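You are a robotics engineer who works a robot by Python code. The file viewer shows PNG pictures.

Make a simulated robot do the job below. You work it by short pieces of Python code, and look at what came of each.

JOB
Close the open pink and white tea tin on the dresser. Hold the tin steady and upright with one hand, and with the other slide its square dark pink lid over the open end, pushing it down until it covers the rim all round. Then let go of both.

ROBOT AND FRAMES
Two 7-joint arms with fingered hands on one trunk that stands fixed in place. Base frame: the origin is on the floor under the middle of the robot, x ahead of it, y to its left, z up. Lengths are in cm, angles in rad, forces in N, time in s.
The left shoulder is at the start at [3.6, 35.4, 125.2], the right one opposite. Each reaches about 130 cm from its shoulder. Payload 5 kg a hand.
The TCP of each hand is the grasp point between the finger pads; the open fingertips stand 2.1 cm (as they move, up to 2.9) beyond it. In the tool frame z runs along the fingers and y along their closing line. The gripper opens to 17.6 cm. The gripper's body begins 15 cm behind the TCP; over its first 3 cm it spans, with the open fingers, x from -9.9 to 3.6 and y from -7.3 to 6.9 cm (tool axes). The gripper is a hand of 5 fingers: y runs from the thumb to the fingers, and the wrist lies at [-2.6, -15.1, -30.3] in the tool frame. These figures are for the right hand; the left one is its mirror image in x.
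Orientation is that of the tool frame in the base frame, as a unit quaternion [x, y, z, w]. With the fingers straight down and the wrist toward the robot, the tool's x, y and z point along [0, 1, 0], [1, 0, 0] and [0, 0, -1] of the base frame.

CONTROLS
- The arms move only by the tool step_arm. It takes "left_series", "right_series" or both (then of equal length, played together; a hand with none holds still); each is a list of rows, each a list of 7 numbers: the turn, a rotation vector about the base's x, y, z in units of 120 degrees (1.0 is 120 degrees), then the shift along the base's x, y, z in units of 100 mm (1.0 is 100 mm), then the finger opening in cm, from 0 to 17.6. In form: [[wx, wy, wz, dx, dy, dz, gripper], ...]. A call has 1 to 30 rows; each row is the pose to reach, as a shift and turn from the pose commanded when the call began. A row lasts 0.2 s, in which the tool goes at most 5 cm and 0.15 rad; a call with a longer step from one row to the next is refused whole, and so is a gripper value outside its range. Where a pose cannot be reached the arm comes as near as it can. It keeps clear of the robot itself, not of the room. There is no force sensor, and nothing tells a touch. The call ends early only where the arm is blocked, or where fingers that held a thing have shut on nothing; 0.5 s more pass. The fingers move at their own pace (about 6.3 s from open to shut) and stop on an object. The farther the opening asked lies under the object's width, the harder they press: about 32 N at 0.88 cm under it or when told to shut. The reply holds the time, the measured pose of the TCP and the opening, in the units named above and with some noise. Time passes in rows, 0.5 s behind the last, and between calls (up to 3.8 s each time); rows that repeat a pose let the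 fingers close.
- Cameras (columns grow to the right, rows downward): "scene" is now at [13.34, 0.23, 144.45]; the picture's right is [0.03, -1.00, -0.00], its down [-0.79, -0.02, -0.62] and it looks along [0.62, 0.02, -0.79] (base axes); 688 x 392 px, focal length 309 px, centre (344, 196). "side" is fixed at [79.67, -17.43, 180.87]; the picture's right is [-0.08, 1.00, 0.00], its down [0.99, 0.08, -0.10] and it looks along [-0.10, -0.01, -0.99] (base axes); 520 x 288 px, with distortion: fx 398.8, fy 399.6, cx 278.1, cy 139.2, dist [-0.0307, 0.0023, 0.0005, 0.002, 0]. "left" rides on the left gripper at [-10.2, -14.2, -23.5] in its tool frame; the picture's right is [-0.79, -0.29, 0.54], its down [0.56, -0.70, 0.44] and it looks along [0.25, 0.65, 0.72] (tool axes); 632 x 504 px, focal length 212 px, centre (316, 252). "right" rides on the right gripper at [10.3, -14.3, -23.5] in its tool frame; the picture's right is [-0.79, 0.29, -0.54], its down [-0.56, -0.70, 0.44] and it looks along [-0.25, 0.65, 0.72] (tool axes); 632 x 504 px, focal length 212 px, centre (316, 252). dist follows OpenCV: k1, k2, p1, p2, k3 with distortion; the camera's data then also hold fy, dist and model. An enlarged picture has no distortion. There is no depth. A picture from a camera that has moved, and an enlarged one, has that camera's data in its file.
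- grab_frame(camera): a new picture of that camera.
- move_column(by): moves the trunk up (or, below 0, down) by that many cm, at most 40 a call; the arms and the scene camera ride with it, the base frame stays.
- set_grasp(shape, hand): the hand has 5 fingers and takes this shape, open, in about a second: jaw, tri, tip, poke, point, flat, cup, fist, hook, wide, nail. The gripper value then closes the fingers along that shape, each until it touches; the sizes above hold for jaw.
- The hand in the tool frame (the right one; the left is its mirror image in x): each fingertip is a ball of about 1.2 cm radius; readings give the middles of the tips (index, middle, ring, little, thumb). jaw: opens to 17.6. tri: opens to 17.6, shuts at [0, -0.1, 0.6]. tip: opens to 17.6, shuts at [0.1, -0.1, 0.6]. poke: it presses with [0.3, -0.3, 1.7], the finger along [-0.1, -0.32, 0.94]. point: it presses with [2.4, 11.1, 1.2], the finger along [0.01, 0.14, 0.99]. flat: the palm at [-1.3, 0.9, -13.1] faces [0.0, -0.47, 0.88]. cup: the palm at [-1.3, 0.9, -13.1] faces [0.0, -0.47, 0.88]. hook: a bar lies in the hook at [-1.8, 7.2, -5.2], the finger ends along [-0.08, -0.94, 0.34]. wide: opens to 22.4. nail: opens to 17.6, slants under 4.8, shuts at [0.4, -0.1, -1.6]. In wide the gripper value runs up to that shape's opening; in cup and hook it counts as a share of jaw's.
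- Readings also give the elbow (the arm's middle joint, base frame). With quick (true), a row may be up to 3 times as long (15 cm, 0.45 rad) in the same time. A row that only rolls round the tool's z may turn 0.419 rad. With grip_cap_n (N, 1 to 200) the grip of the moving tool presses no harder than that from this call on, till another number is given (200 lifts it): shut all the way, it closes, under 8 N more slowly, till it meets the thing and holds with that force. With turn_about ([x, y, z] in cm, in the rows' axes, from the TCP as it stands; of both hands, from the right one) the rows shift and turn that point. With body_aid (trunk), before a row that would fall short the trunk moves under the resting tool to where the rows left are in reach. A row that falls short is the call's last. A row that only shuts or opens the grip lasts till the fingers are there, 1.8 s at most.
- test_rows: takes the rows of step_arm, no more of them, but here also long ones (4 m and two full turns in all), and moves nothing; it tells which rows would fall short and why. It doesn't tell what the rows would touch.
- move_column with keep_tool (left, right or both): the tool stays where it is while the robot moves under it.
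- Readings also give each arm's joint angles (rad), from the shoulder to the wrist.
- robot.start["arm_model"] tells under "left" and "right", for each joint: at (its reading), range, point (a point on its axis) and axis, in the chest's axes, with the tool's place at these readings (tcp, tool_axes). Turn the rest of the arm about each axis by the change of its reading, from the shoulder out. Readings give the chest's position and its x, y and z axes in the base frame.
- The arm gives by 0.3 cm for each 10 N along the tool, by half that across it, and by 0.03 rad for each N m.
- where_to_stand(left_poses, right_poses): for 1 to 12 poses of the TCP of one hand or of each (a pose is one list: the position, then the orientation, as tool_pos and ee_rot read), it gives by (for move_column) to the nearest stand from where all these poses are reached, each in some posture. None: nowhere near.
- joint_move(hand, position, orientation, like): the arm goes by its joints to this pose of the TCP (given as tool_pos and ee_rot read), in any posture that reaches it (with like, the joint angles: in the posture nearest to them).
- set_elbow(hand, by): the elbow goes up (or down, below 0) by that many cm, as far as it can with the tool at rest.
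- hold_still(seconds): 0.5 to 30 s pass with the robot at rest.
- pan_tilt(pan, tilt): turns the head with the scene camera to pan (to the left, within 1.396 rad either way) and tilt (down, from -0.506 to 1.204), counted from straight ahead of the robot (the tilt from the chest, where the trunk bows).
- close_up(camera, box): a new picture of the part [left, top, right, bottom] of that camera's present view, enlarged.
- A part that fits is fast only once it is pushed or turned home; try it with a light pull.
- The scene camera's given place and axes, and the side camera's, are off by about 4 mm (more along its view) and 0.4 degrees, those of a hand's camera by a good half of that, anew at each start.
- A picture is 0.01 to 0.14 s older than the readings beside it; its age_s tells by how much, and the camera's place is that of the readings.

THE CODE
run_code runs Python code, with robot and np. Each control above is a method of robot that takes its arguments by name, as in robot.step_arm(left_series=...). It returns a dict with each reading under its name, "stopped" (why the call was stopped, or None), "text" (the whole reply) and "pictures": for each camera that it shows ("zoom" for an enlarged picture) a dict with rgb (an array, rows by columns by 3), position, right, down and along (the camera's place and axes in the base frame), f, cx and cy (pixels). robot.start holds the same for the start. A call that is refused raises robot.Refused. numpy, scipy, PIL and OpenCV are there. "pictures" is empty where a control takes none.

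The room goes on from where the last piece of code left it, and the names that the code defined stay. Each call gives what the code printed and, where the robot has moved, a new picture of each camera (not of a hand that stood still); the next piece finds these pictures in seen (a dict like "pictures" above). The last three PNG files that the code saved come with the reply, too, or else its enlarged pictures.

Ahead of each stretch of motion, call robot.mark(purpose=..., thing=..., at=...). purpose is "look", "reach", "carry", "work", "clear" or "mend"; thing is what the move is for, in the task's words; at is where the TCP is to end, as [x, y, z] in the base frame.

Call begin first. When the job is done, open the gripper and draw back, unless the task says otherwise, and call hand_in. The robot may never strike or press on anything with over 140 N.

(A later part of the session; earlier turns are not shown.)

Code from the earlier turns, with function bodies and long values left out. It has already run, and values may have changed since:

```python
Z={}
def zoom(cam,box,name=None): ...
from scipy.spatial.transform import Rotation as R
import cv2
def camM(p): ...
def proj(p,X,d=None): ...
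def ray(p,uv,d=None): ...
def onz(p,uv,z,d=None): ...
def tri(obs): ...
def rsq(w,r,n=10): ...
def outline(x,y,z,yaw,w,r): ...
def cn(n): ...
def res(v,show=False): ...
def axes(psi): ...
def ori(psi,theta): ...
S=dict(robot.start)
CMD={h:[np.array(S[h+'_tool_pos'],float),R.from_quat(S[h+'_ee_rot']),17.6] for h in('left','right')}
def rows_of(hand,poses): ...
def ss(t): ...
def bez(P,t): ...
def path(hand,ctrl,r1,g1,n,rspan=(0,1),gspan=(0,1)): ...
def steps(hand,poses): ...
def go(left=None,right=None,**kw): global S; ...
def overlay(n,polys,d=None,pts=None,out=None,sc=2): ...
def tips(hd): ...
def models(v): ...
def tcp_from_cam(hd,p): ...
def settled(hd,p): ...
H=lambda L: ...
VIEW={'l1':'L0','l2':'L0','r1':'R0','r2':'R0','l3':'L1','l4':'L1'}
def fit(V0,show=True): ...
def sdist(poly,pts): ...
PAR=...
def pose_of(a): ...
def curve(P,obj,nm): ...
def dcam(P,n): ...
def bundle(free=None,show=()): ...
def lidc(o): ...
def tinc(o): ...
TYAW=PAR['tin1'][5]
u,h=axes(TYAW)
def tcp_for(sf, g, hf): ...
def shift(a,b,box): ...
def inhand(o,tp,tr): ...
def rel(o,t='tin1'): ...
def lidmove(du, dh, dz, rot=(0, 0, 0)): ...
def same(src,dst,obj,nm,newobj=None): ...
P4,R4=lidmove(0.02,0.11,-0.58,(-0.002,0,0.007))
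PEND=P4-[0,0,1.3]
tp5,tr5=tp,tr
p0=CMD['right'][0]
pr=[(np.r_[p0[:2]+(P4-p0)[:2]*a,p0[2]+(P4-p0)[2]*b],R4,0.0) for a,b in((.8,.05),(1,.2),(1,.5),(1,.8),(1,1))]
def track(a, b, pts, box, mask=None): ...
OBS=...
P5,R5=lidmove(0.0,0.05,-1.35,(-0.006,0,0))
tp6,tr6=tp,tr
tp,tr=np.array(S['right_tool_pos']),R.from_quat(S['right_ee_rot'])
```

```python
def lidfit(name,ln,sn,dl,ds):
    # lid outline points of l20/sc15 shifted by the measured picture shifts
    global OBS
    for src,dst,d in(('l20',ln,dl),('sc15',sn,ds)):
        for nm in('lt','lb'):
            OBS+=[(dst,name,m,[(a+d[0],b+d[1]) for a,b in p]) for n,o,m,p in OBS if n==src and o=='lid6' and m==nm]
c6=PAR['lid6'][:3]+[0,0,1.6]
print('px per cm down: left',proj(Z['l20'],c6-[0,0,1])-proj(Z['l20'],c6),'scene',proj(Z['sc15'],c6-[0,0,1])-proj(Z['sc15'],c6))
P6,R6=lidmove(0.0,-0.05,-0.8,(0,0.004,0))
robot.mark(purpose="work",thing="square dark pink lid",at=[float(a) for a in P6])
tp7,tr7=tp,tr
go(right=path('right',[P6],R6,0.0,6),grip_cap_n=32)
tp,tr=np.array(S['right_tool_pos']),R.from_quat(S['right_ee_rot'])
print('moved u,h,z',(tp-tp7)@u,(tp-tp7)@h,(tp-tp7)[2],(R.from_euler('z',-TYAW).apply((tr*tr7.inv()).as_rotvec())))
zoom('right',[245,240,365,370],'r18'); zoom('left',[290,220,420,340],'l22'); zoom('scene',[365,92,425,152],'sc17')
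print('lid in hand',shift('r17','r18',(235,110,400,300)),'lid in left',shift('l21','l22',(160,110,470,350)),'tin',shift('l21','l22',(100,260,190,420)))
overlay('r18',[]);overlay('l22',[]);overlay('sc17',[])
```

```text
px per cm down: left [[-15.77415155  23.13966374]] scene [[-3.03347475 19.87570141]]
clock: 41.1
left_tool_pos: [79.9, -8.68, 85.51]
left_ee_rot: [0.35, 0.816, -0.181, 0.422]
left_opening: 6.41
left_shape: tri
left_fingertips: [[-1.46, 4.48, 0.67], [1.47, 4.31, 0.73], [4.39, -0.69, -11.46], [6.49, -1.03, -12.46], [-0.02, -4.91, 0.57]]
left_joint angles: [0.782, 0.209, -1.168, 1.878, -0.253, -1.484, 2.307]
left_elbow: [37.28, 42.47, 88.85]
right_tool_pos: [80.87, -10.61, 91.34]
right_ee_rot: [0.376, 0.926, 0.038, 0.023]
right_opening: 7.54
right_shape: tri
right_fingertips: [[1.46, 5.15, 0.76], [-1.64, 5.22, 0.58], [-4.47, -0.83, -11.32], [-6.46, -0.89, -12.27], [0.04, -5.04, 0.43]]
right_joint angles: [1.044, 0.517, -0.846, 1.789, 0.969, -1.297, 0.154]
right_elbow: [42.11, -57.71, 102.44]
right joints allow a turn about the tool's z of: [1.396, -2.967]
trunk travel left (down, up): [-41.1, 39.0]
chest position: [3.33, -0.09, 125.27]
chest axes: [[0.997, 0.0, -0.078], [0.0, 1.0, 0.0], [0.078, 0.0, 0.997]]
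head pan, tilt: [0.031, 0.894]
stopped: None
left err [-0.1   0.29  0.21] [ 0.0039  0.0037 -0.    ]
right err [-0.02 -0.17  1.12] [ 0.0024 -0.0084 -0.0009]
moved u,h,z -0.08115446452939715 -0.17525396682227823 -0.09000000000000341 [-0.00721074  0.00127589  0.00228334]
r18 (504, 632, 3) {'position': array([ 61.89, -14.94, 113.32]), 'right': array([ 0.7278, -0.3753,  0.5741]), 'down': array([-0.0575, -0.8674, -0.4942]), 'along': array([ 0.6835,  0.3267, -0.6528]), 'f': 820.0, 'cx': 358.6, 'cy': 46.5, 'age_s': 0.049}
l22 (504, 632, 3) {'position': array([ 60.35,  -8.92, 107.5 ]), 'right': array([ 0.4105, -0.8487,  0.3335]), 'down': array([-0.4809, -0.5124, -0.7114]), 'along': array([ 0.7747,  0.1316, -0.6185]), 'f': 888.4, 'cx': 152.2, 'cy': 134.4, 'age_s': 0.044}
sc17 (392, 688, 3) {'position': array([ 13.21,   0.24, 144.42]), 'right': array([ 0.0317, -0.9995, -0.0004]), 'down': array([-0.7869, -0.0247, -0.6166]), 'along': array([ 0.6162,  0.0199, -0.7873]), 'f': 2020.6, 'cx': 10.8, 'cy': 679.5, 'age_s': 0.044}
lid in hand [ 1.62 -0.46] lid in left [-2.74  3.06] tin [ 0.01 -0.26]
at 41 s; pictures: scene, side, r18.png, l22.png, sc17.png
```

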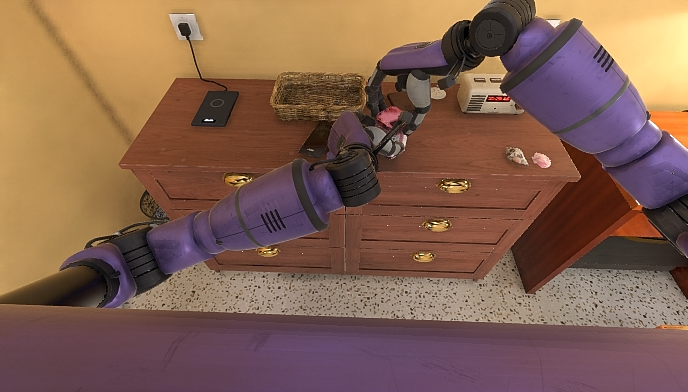

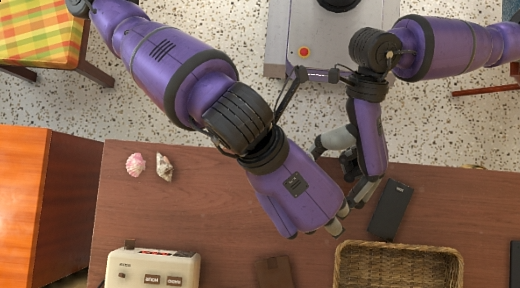

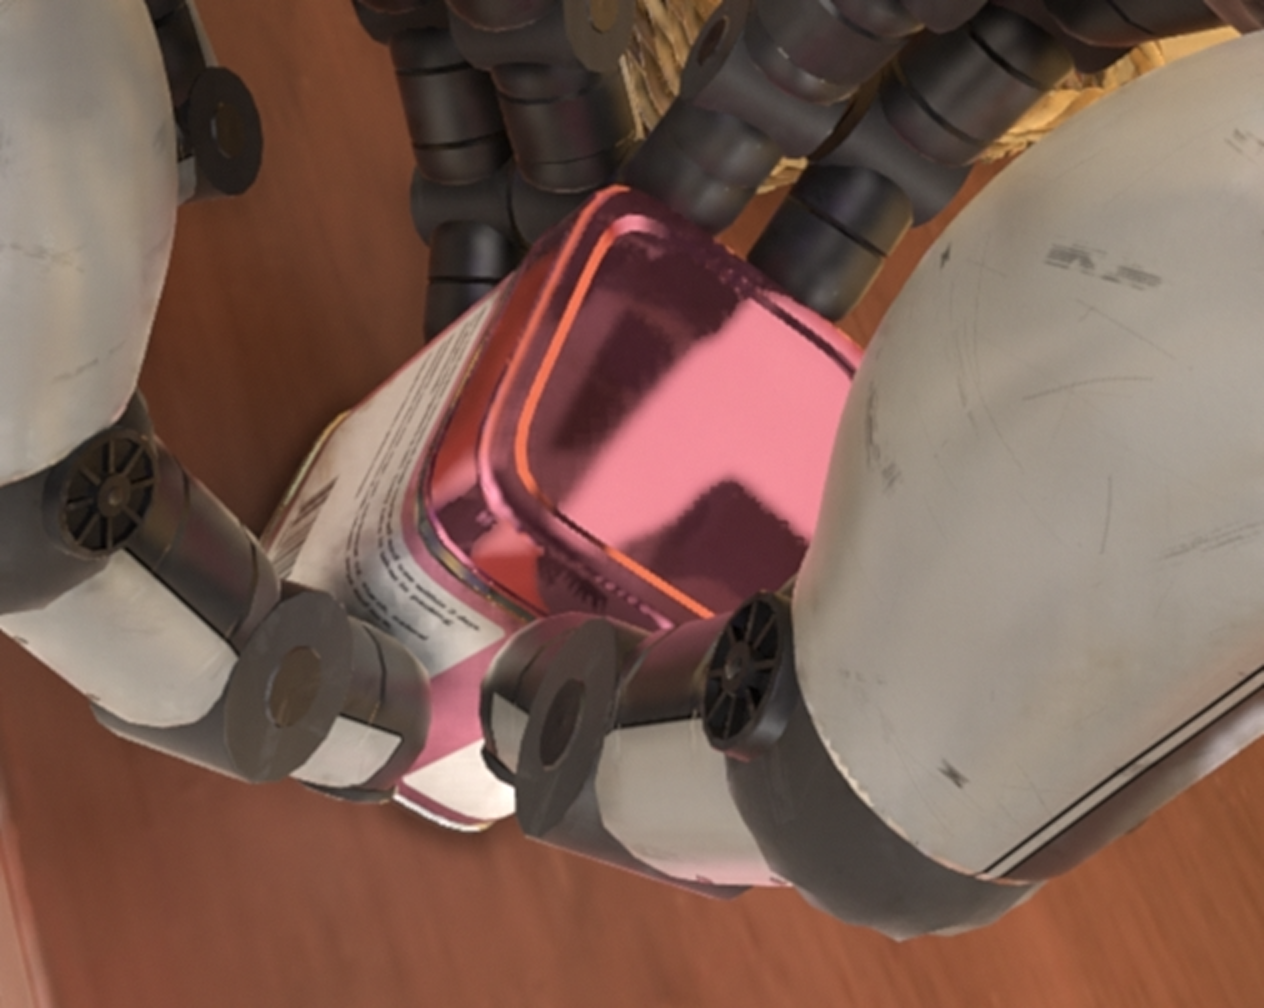

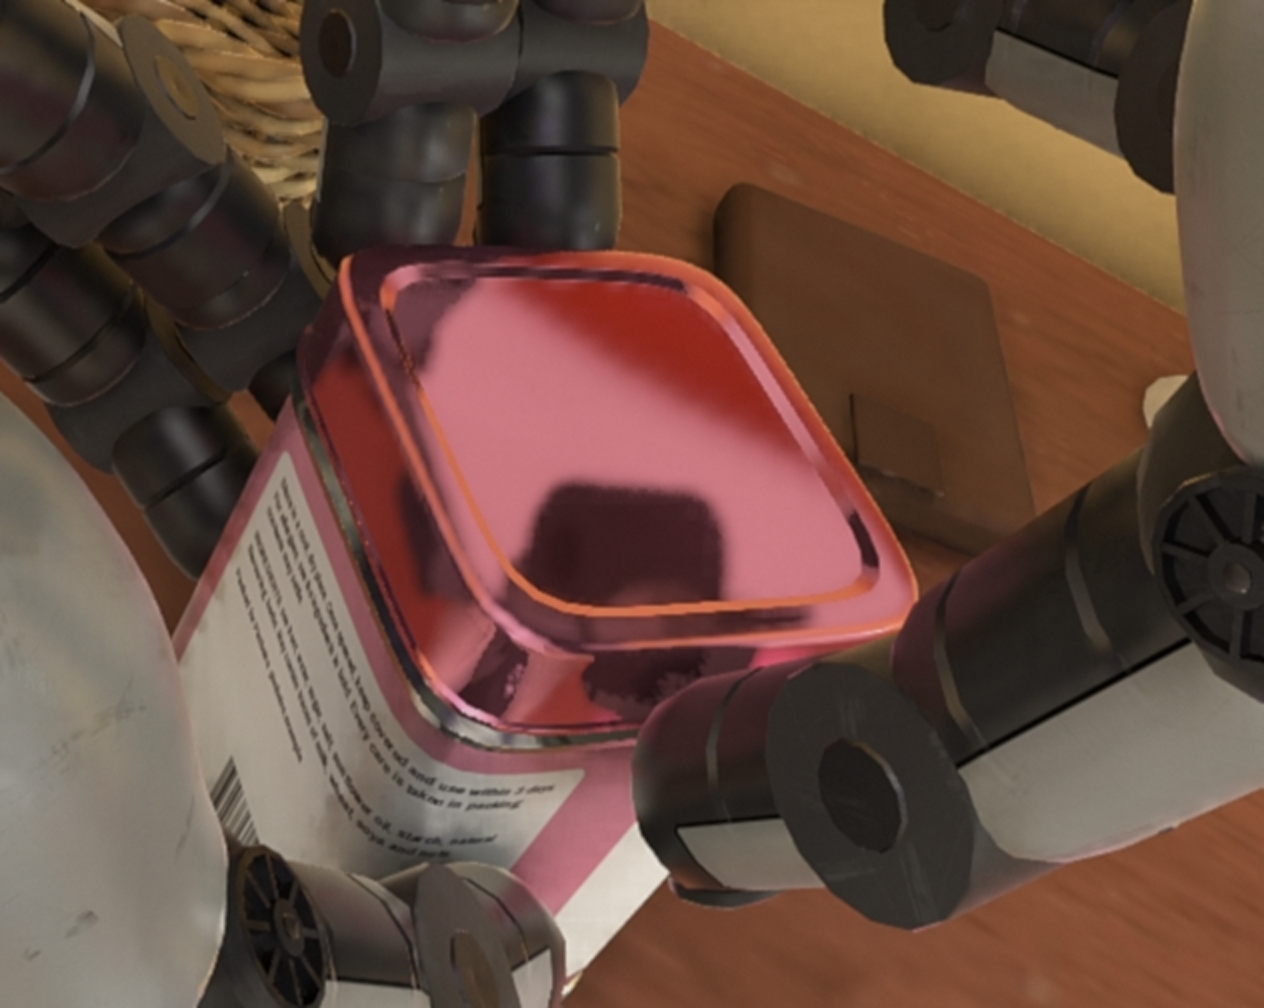

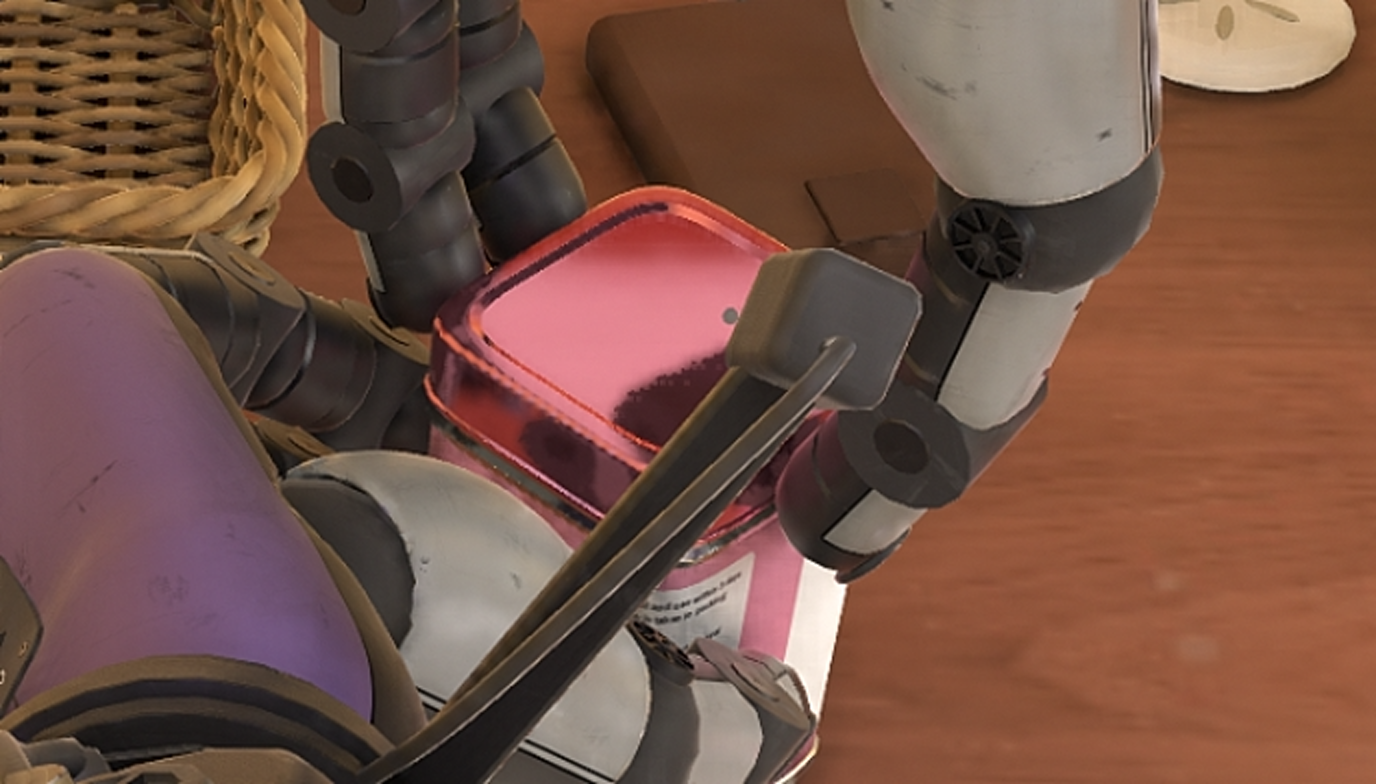

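```python
OBS+=same('l18','l22','tin1','rim')+[('l22','tin1','bead',H([(290,390),(320,474),(355,574),(395,674),(440,729),(500,751),(600,746)]))]
OBS+=[('l22','lid7','lt',H([(368,248),(420,245),(500,247),(580,250),(650,254),(705,270),(745,305),(795,378),(850,460),(900,540),(918,588),(900,624),(820,638),(730,644),(630,651),(560,651),(505,620),(473,578),(428,485),(386,390),(347,303),(339,272)])),
('l22','lid7','lb',H([(304,333),(298,360),(318,420),(351,513),(385,598),(420,667),(462,709),(510,730),(570,732),(630,726)])),
('sc17','lid7','lt',H([(657,185),(615,195),(557,231),(497,266),(447,302),(432,328),(453,356),(520,403),(590,451),(635,475),(702,195),(750,224),(785,247)])),
('sc17','lid7','lb',H([(424,385),(440,411),(495,450),(555,491),(595,517),(722,540),(770,513)])),
('sc17','tin1','bead',H([(429,411),(445,441),(510,486),(575,529),(700,564),(760,532)])),
('r18','lid7','lt',H([(613,185),(593,196),(723,246),(843,331),(557,252),(520,332),(486,417),(480,487),(508,527),(584,580),(644,619)])),
('r18','lid7','lb',H([(540,236),(507,297),(473,372),(439,452),(427,507),(444,549),(496,588),(540,616)])),
('r18','tin1','bead',H([(416,505),(420,545),(450,580),(490,606),(525,624)])),
('r18','tin1','base',H([(336,420),(310,460),(280,512),(262,545),(395,797),(437,822),(475,832)]))]
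VIEW.update(r18='R8',l22='L6',sc17='S6')
PAR['lid7']=PAR['lid6']+[0,0,-1,0,0,0]
bundle(free=['lid7','R8','L6','S6'],show=('r18','l22','sc17')); d7=rel('lid7')
zoom('left',[310,280,370,325],'l23'); overlay('l23',[])
overlay('l22',lidc('lid7')+tinc('tin1')[:2],dcam(PAR,'l22'))
print(np.round(tips('right'),1),np.round(tips('left'),1))
```

```text
l22 tin1 rim [ 1.7 -0.9 -0.3  0.   1.6 -1.6 -0.7 -1.2 -0.3  0.3]
l22 tin1 bead [-0.1 -0.5  1.5  1.5  2.   0.   0.8]
l22 lid7 lt [-1.  -0.8 -0.4 -0.6 -1.4 -0.4 -0.7 -0.1  0.5 -0.3 -1.3 -1.   0.7 -0.3 -1.4 -1.2 -2.4 -3.3 -2.  -2.1 -2.   0.7]
l22 lid7 lb [ 0.  -0.3  0.2  2.5  2.8  1.   0.3 -0.3  0.6  0.9]
sc17 lid7 lt [ 1.3  0.7  0.4  1.3 -0.1  1.8  0.9  2.3  3.3  1.3  1.9  1.7  0.9]
sc17 lid7 lb [ 0.4 -1.4 -1.  -0.4 -0.6  0.9  3.2]
sc17 tin1 bead [-0.5 -0.2  0.1 -0.1 -0.8  1.4]
r18 lid7 lt [ 1.3 -0.3 -0.1  0.1  1.9  2.1 -0.   1.   0.   0.8  1.3]
r18 lid7 lb [-0.4  0.2 -0.5 -2.4 -0.4  0.5 -0.7 -0.5]
r18 tin1 bead [-0.9  2.2  2.   1.8  0.1]
r18 tin1 base [ 0.9 -1.6 -1.  -1.1 -3.8 -3.4  0.3]
lid7 [ 81.153 -10.666  90.006  -0.003  -0.005   0.776] +- [0.057 0.019 0.055 0.005 0.004 0.006]
R8 [ 0.135 -0.044 -0.098  0.003  0.001 -0.001] +- [0.053 0.054 0.079 0.002 0.002 0.002]
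L6 [ 0.072  0.062 -0.092 -0.001 -0.002  0.001] +- [0.045 0.047 0.069 0.002 0.002 0.002]
S6 [ 0.037 -0.078  0.05  -0.    -0.    -0.   ] +- [0.087 0.086 0.097 0.001 0.001 0.002]
lid rel. rim (u,-h,up) [-0.015 -0.002 -1.267] rot [-0.0016 -0.0046  0.0072]
l23 (504, 632, 3) {'position': array([ 60.35,  -8.92, 107.5 ]), 'right': array([ 0.4105, -0.8487,  0.3335]), 'down': array([-0.4809, -0.5124, -0.7114]), 'along': array([ 0.7747,  0.1316, -0.6185]), 'f': 2228.0, 'cx': 63.2, 'cy': -279.9, 'age_s': 0.044}
[[ 83.5  -5.9  91. ]
 [ 85.7  -8.   91.2]
 [ 82.7 -14.9 102.6]
 [ 84.  -16.4 103.6]
 [ 77.4 -14.2  90.5]] [[ 84.1  -6.6  86.3]
 [ 82.8  -5.5  83.9]
 [ 71.2  -0.5  88.6]
 [ 69.6   0.7  87.4]
 [ 76.7 -12.4  85.2]]
at 41 s; pictures: l23.png, l22.png
```

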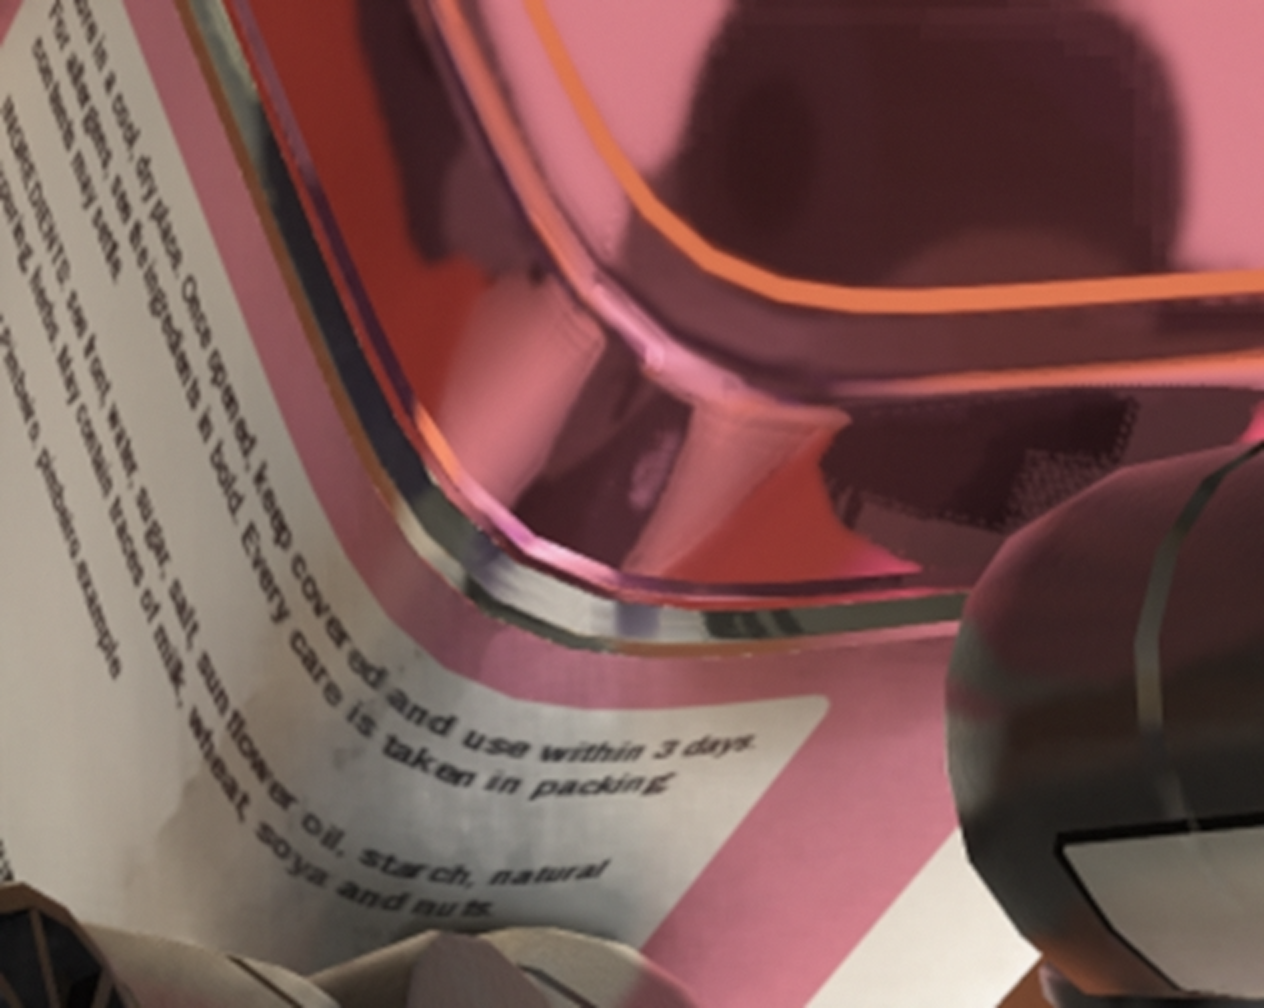

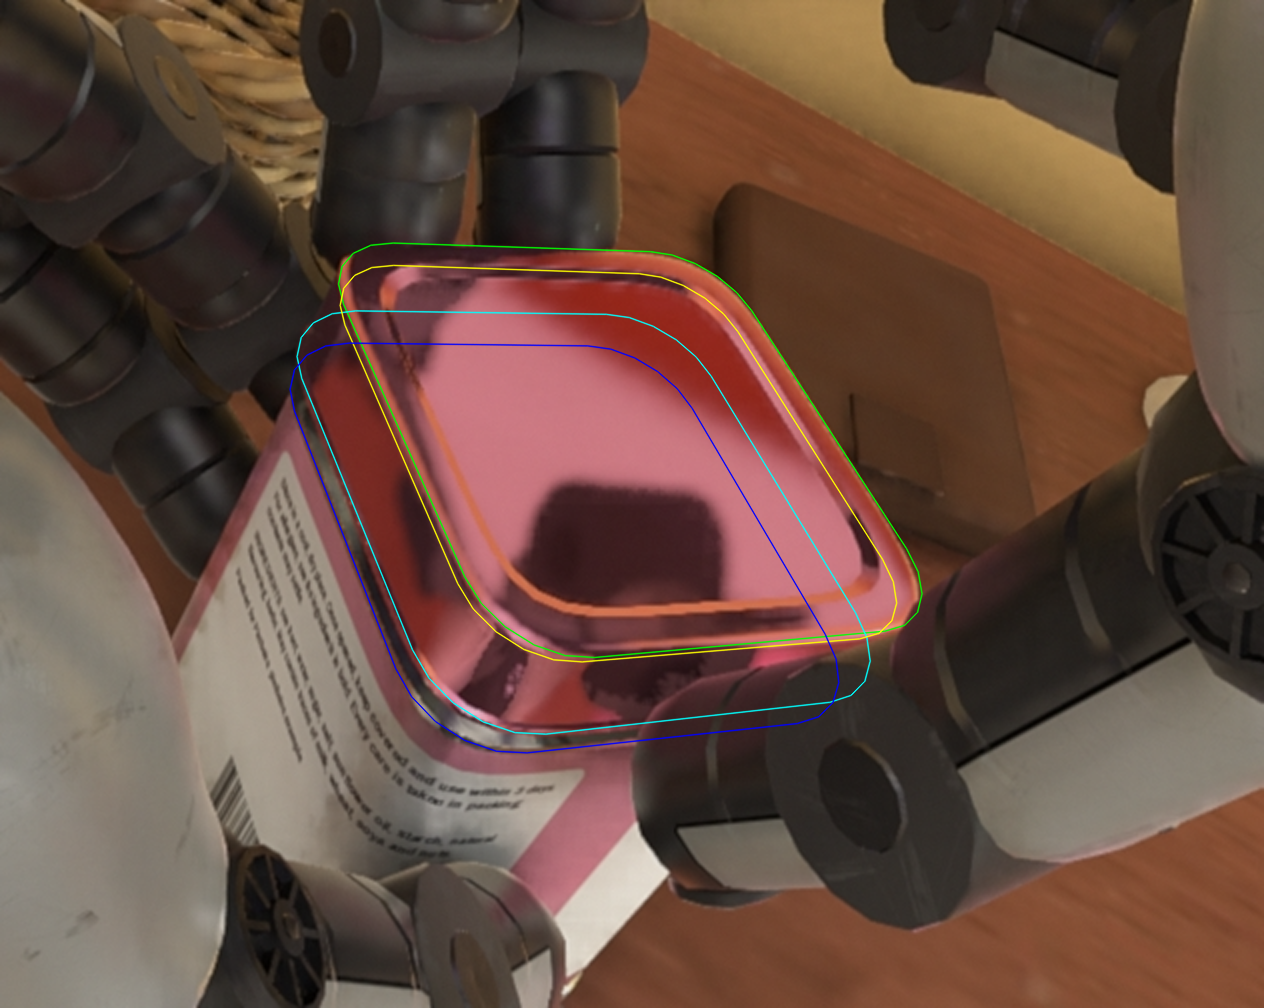

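```python
P7,R7=lidmove(0.0,0.0,-0.7,(0,0,0))
robot.mark(purpose="work",thing="square dark pink lid",at=[float(a) for a in P7])
tp8,tr8=tp,tr
go(right=path('right',[P7],R7,0.0,5),grip_cap_n=40)
tp,tr=np.array(S['right_tool_pos']),R.from_quat(S['right_ee_rot'])
print('moved u,h,z',(tp-tp8)@u,(tp-tp8)@h,(tp-tp8)[2],(R.from_euler('z',-TYAW).apply((tr*tr8.inv()).as_rotvec())))
zoom('right',[245,240,365,370],'r19'); zoom('left',[290,220,420,340],'l24'); zoom('scene',[365,92,425,152],'sc18')
print('lid in hand',shift('r18','r19',(235,110,400,300)),'lid in left',shift('l22','l24',(160,110,470,350)),'tin',shift('l22','l24',(100,260,190,420)))
overlay('r19',[]);overlay('l24',[]);overlay('sc18',[])
```

```text
clock: 42.4
left_tool_pos: [79.89, -8.68, 85.49]
left_ee_rot: [0.35, 0.816, -0.181, 0.422]
left_opening: 6.41
left_shape: tri
left_fingertips: [[-1.46, 4.48, 0.67], [1.47, 4.31, 0.73], [4.39, -0.69, -11.46], [6.49, -1.03, -12.46], [-0.02, -4.91, 0.57]]
left_joint angles: [0.782, 0.209, -1.169, 1.878, -0.253, -1.484, 2.307]
left_elbow: [37.28, 42.47, 88.85]
right_tool_pos: [81.09, -10.51, 91.07]
right_ee_rot: [0.375, 0.926, 0.038, 0.021]
right_opening: 7.55
right_shape: tri
right_fingertips: [[1.46, 5.15, 0.76], [-1.66, 5.13, 0.62], [-4.47, -0.83, -11.32], [-6.46, -0.89, -12.27], [0.04, -5.04, 0.43]]
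right_joint angles: [1.042, 0.517, -0.846, 1.785, 0.97, -1.293, 0.148]
right_elbow: [42.23, -57.49, 101.82]
right joints allow a turn about the tool's z of: [1.222, -2.967]
trunk travel left (down, up): [-41.1, 39.0]
chest position: [3.29, -0.09, 125.26]
chest axes: [[0.997, 0.0, -0.0777], [0.0, 1.0, 0.0], [0.0777, 0.0, 0.997]]
head pan, tilt: [0.031, 0.894]
stopped: None
left err [-0.11  0.29  0.19] [ 0.0039  0.0037 -0.    ]
right err [ 0.2  -0.07  1.55] [ 0.0039 -0.0048  0.0011]
moved u,h,z 0.2278583923732639 0.08050188212129655 -0.27000000000001023 [0.00356484 0.0016024  0.00200319]
r19 (504, 632, 3) {'position': array([ 61.97, -14.92, 113.01]), 'right': array([ 0.7289, -0.3742,  0.5733]), 'down': array([-0.0558, -0.8671, -0.495 ]), 'along': array([ 0.6823,  0.3289, -0.6529]), 'f': 820.0, 'cx': 358.6, 'cy': 46.5, 'age_s': 0.05}
l24 (504, 632, 3) {'position': array([ 60.29,  -9.06, 107.5 ]), 'right': array([ 0.4122, -0.8484,  0.332 ]), 'down': array([-0.4815, -0.5123, -0.7112]), 'along': array([ 0.7734,  0.1333, -0.6197]), 'f': 888.4, 'cx': 152.2, 'cy': 134.4, 'age_s': 0.045}
sc18 (392, 688, 3) {'position': array([ 13.17,   0.24, 144.42]), 'right': array([ 0.0317, -0.9995, -0.0004]), 'down': array([-0.7867, -0.0247, -0.6168]), 'along': array([ 0.6165,  0.0199, -0.7871]), 'f': 2020.6, 'cx': 10.8, 'cy': 679.5, 'age_s': 0.045}
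lid in hand [ 3.43 -1.76] lid in left [-0.01 -1.22] tin [ 0.24 -0.67]
at 42 s; pictures: scene, side, r19.png, l24.png, sc18.png
```

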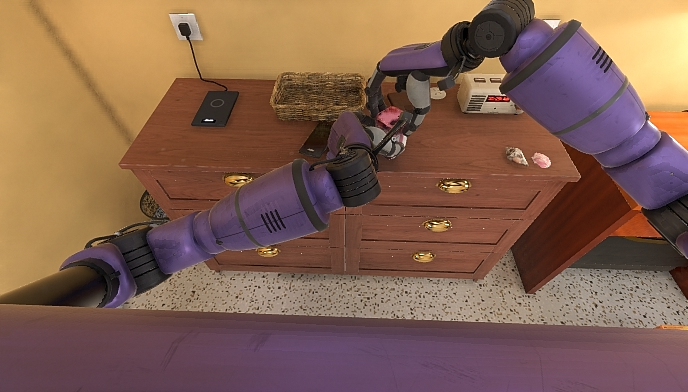

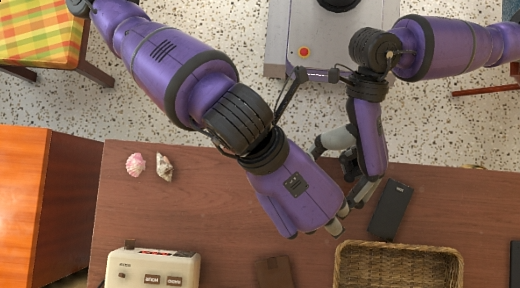

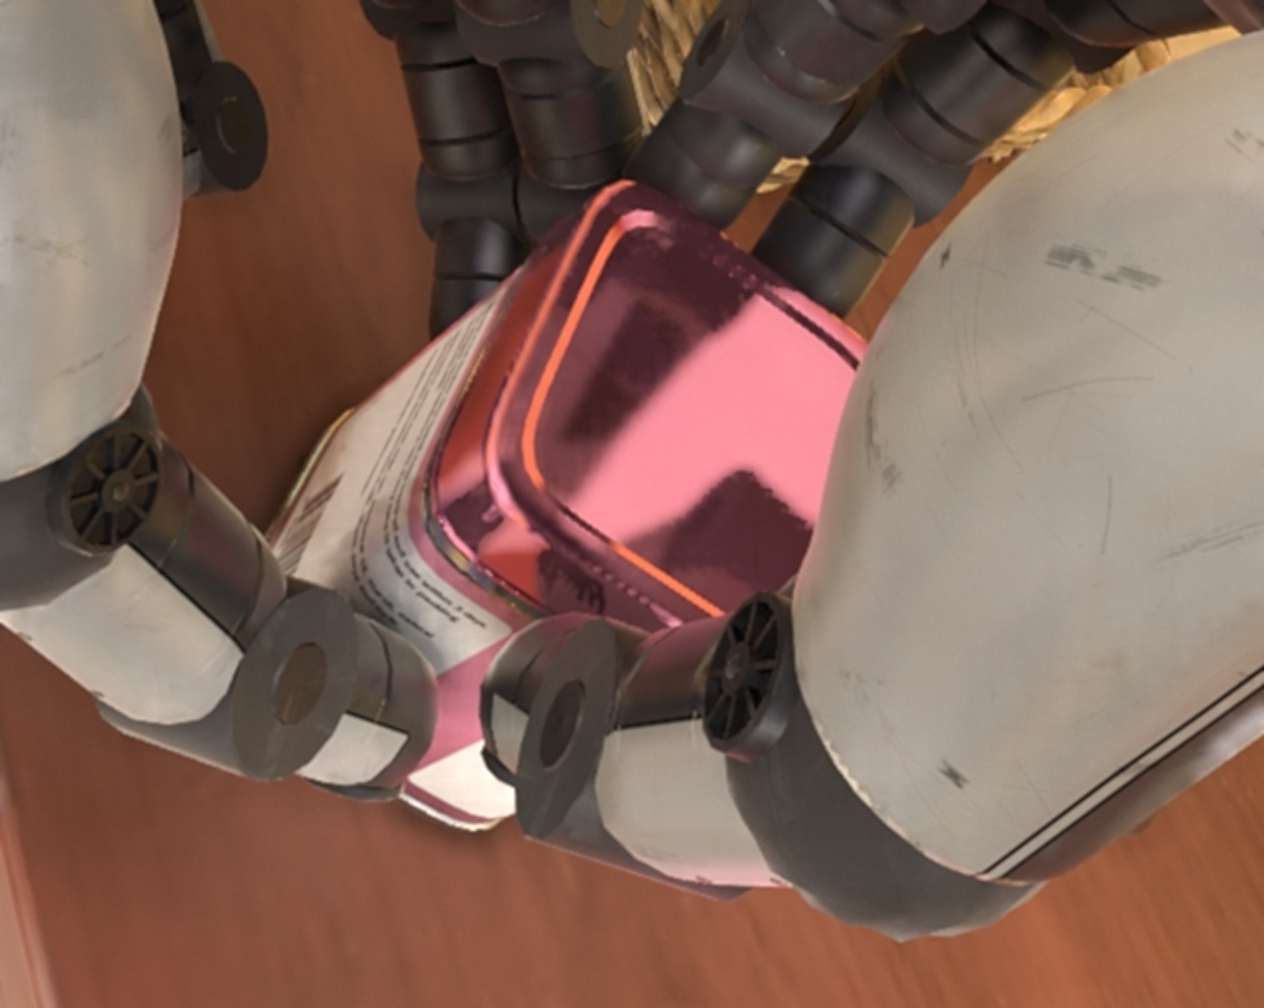

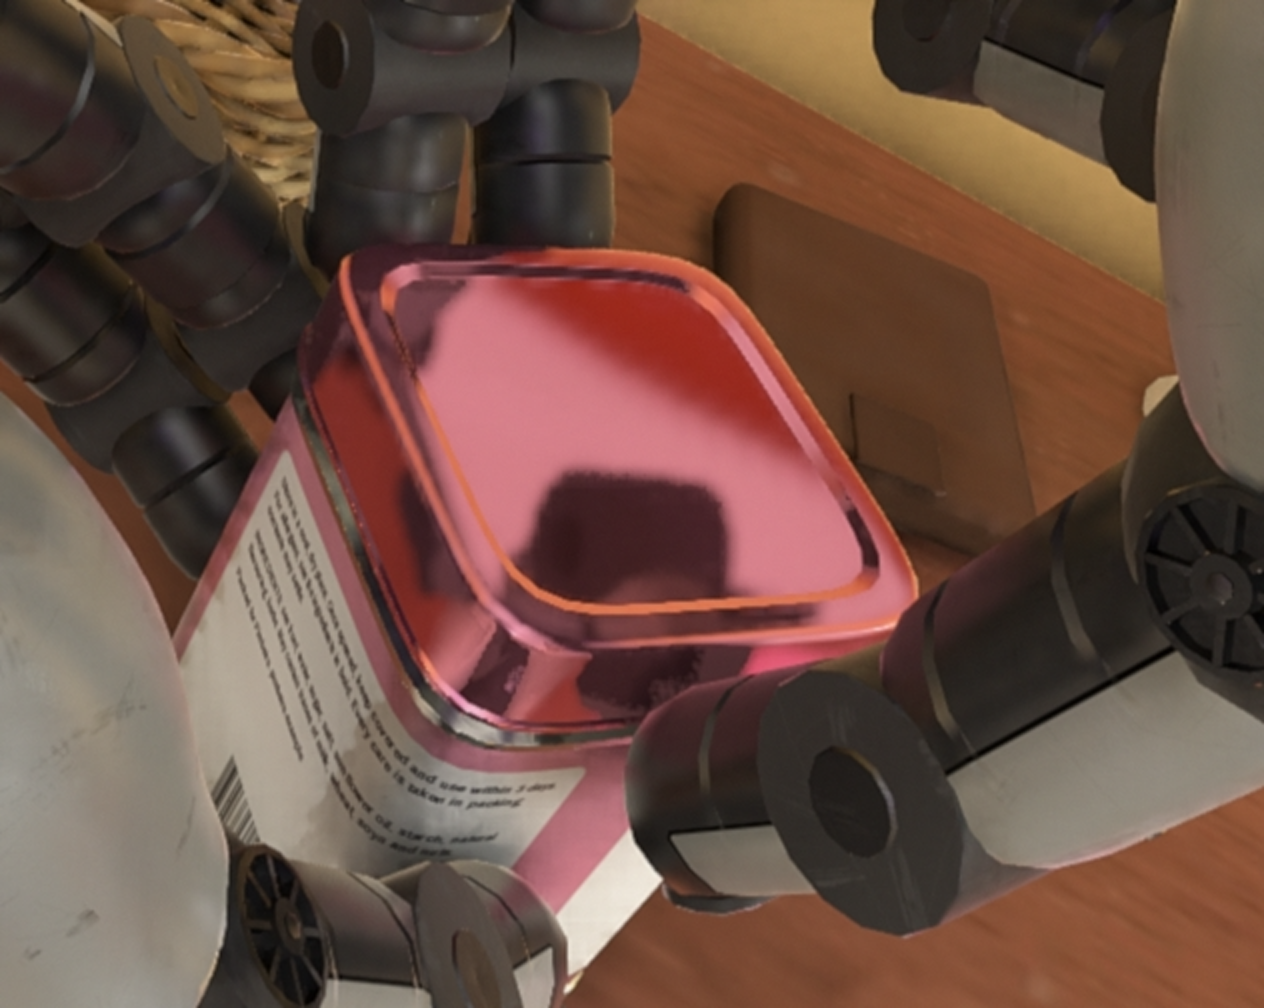

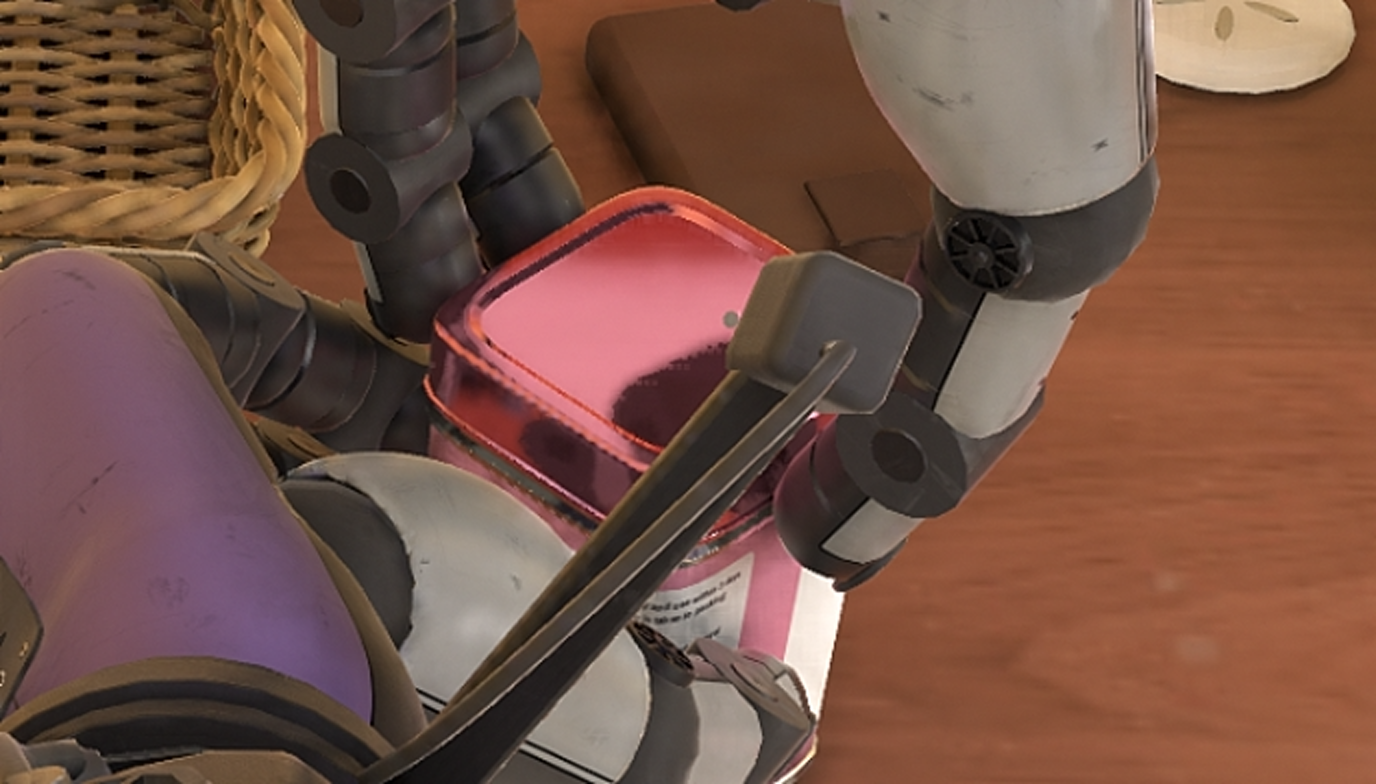

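```python
P8,R8=lidmove(0.05,0.05,1.55+0.22)
robot.mark(purpose="work",thing="square dark pink lid",at=[float(a) for a in P8])
tp9=tp
go(right=path('right',[P8],R8,0.0,6),grip_cap_n=20)
tp,tr=np.array(S['right_tool_pos']),R.from_quat(S['right_ee_rot']); print(tp-tp9)
zoom('right',[245,240,365,370],'r20'); zoom('left',[290,220,420,340],'l25'); zoom('scene',[365,92,425,152],'sc19')
print('lid in hand',shift('r19','r20',(235,110,400,300)),'lid in left',shift('l24','l25',(160,110,470,350)),'tin',shift('l24','l25',(100,260,190,420)),'thumb',shift('l24','l25',(320,330,520,480)),'wallet',shift('l24','l25',(400,80,530,270)))
overlay('l25',[]);overlay('sc19',[])
```

```text
clock: 43.7
left_tool_pos: [79.91, -8.71, 85.51]
left_ee_rot: [0.35, 0.816, -0.181, 0.422]
left_opening: 6.41
left_shape: tri
left_fingertips: [[-1.46, 4.48, 0.67], [1.47, 4.31, 0.73], [4.39, -0.69, -11.46], [6.49, -1.03, -12.46], [-0.02, -4.91, 0.57]]
left_joint angles: [0.782, 0.209, -1.169, 1.881, -0.255, -1.485, 2.307]
left_elbow: [37.28, 42.47, 88.85]
right_tool_pos: [80.94, -10.54, 91.06]
right_ee_rot: [0.377, 0.925, 0.035, 0.019]
right_opening: 7.53
right_shape: tri
right_fingertips: [[1.54, 5.18, 0.74], [-1.44, 5.23, 0.58], [-4.47, -0.83, -11.32], [-6.46, -0.89, -12.27], [0.04, -5.04, 0.43]]
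right_joint angles: [1.047, 0.513, -0.846, 1.784, 0.974, -1.304, 0.154]
right_elbow: [42.43, -57.68, 102.11]
right joints allow a turn about the tool's z of: [1.396, -2.967]
trunk travel left (down, up): [-41.1, 39.0]
chest position: [3.42, 0.0, 125.16]
chest axes: [[0.9969, 0.0, -0.0793], [0.0, 1.0, 0.0], [0.0793, 0.0, 0.9969]]
head pan, tilt: [0.031, 0.894]
stopped: None
left err [-0.09  0.26  0.21] [ 0.0039  0.0037 -0.    ]
right err [-0.02 -0.1  -0.23] [-0.      0.0013 -0.0033]
[-0.15 -0.03 -0.01]
r20 (504, 632, 3) {'position': array([ 62.11, -14.87, 113.32]), 'right': array([ 0.7328, -0.3743,  0.5682]), 'down': array([-0.0617, -0.8682, -0.4923]), 'along': array([ 0.6776,  0.3257, -0.6594]), 'f': 820.0, 'cx': 358.6, 'cy': 46.5, 'age_s': 0.051}
l25 (504, 632, 3) {'position': array([ 60.32,  -9.08, 107.52]), 'right': array([ 0.4124, -0.8483,  0.3321]), 'down': array([-0.4819, -0.5125, -0.7107]), 'along': array([ 0.7731,  0.1331, -0.6201]), 'f': 888.4, 'cx': 152.2, 'cy': 134.4, 'age_s': 0.045}
sc19 (392, 688, 3) {'position': array([ 13.37,   0.23, 144.37]), 'right': array([ 0.0317, -0.9995, -0.0005]), 'down': array([-0.7876, -0.0247, -0.6157]), 'along': array([ 0.6154,  0.0199, -0.788 ]), 'f': 2020.6, 'cx': 10.8, 'cy': 679.5, 'age_s': 0.046}
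lid in hand [-1.78  0.97] lid in left [0.39 0.14] tin [0.18 0.55] thumb [ 3.26 -1.82] wallet [0.33 0.19]
at 44 s; pictures: scene, side, r20.png, l25.png, sc19.png
```

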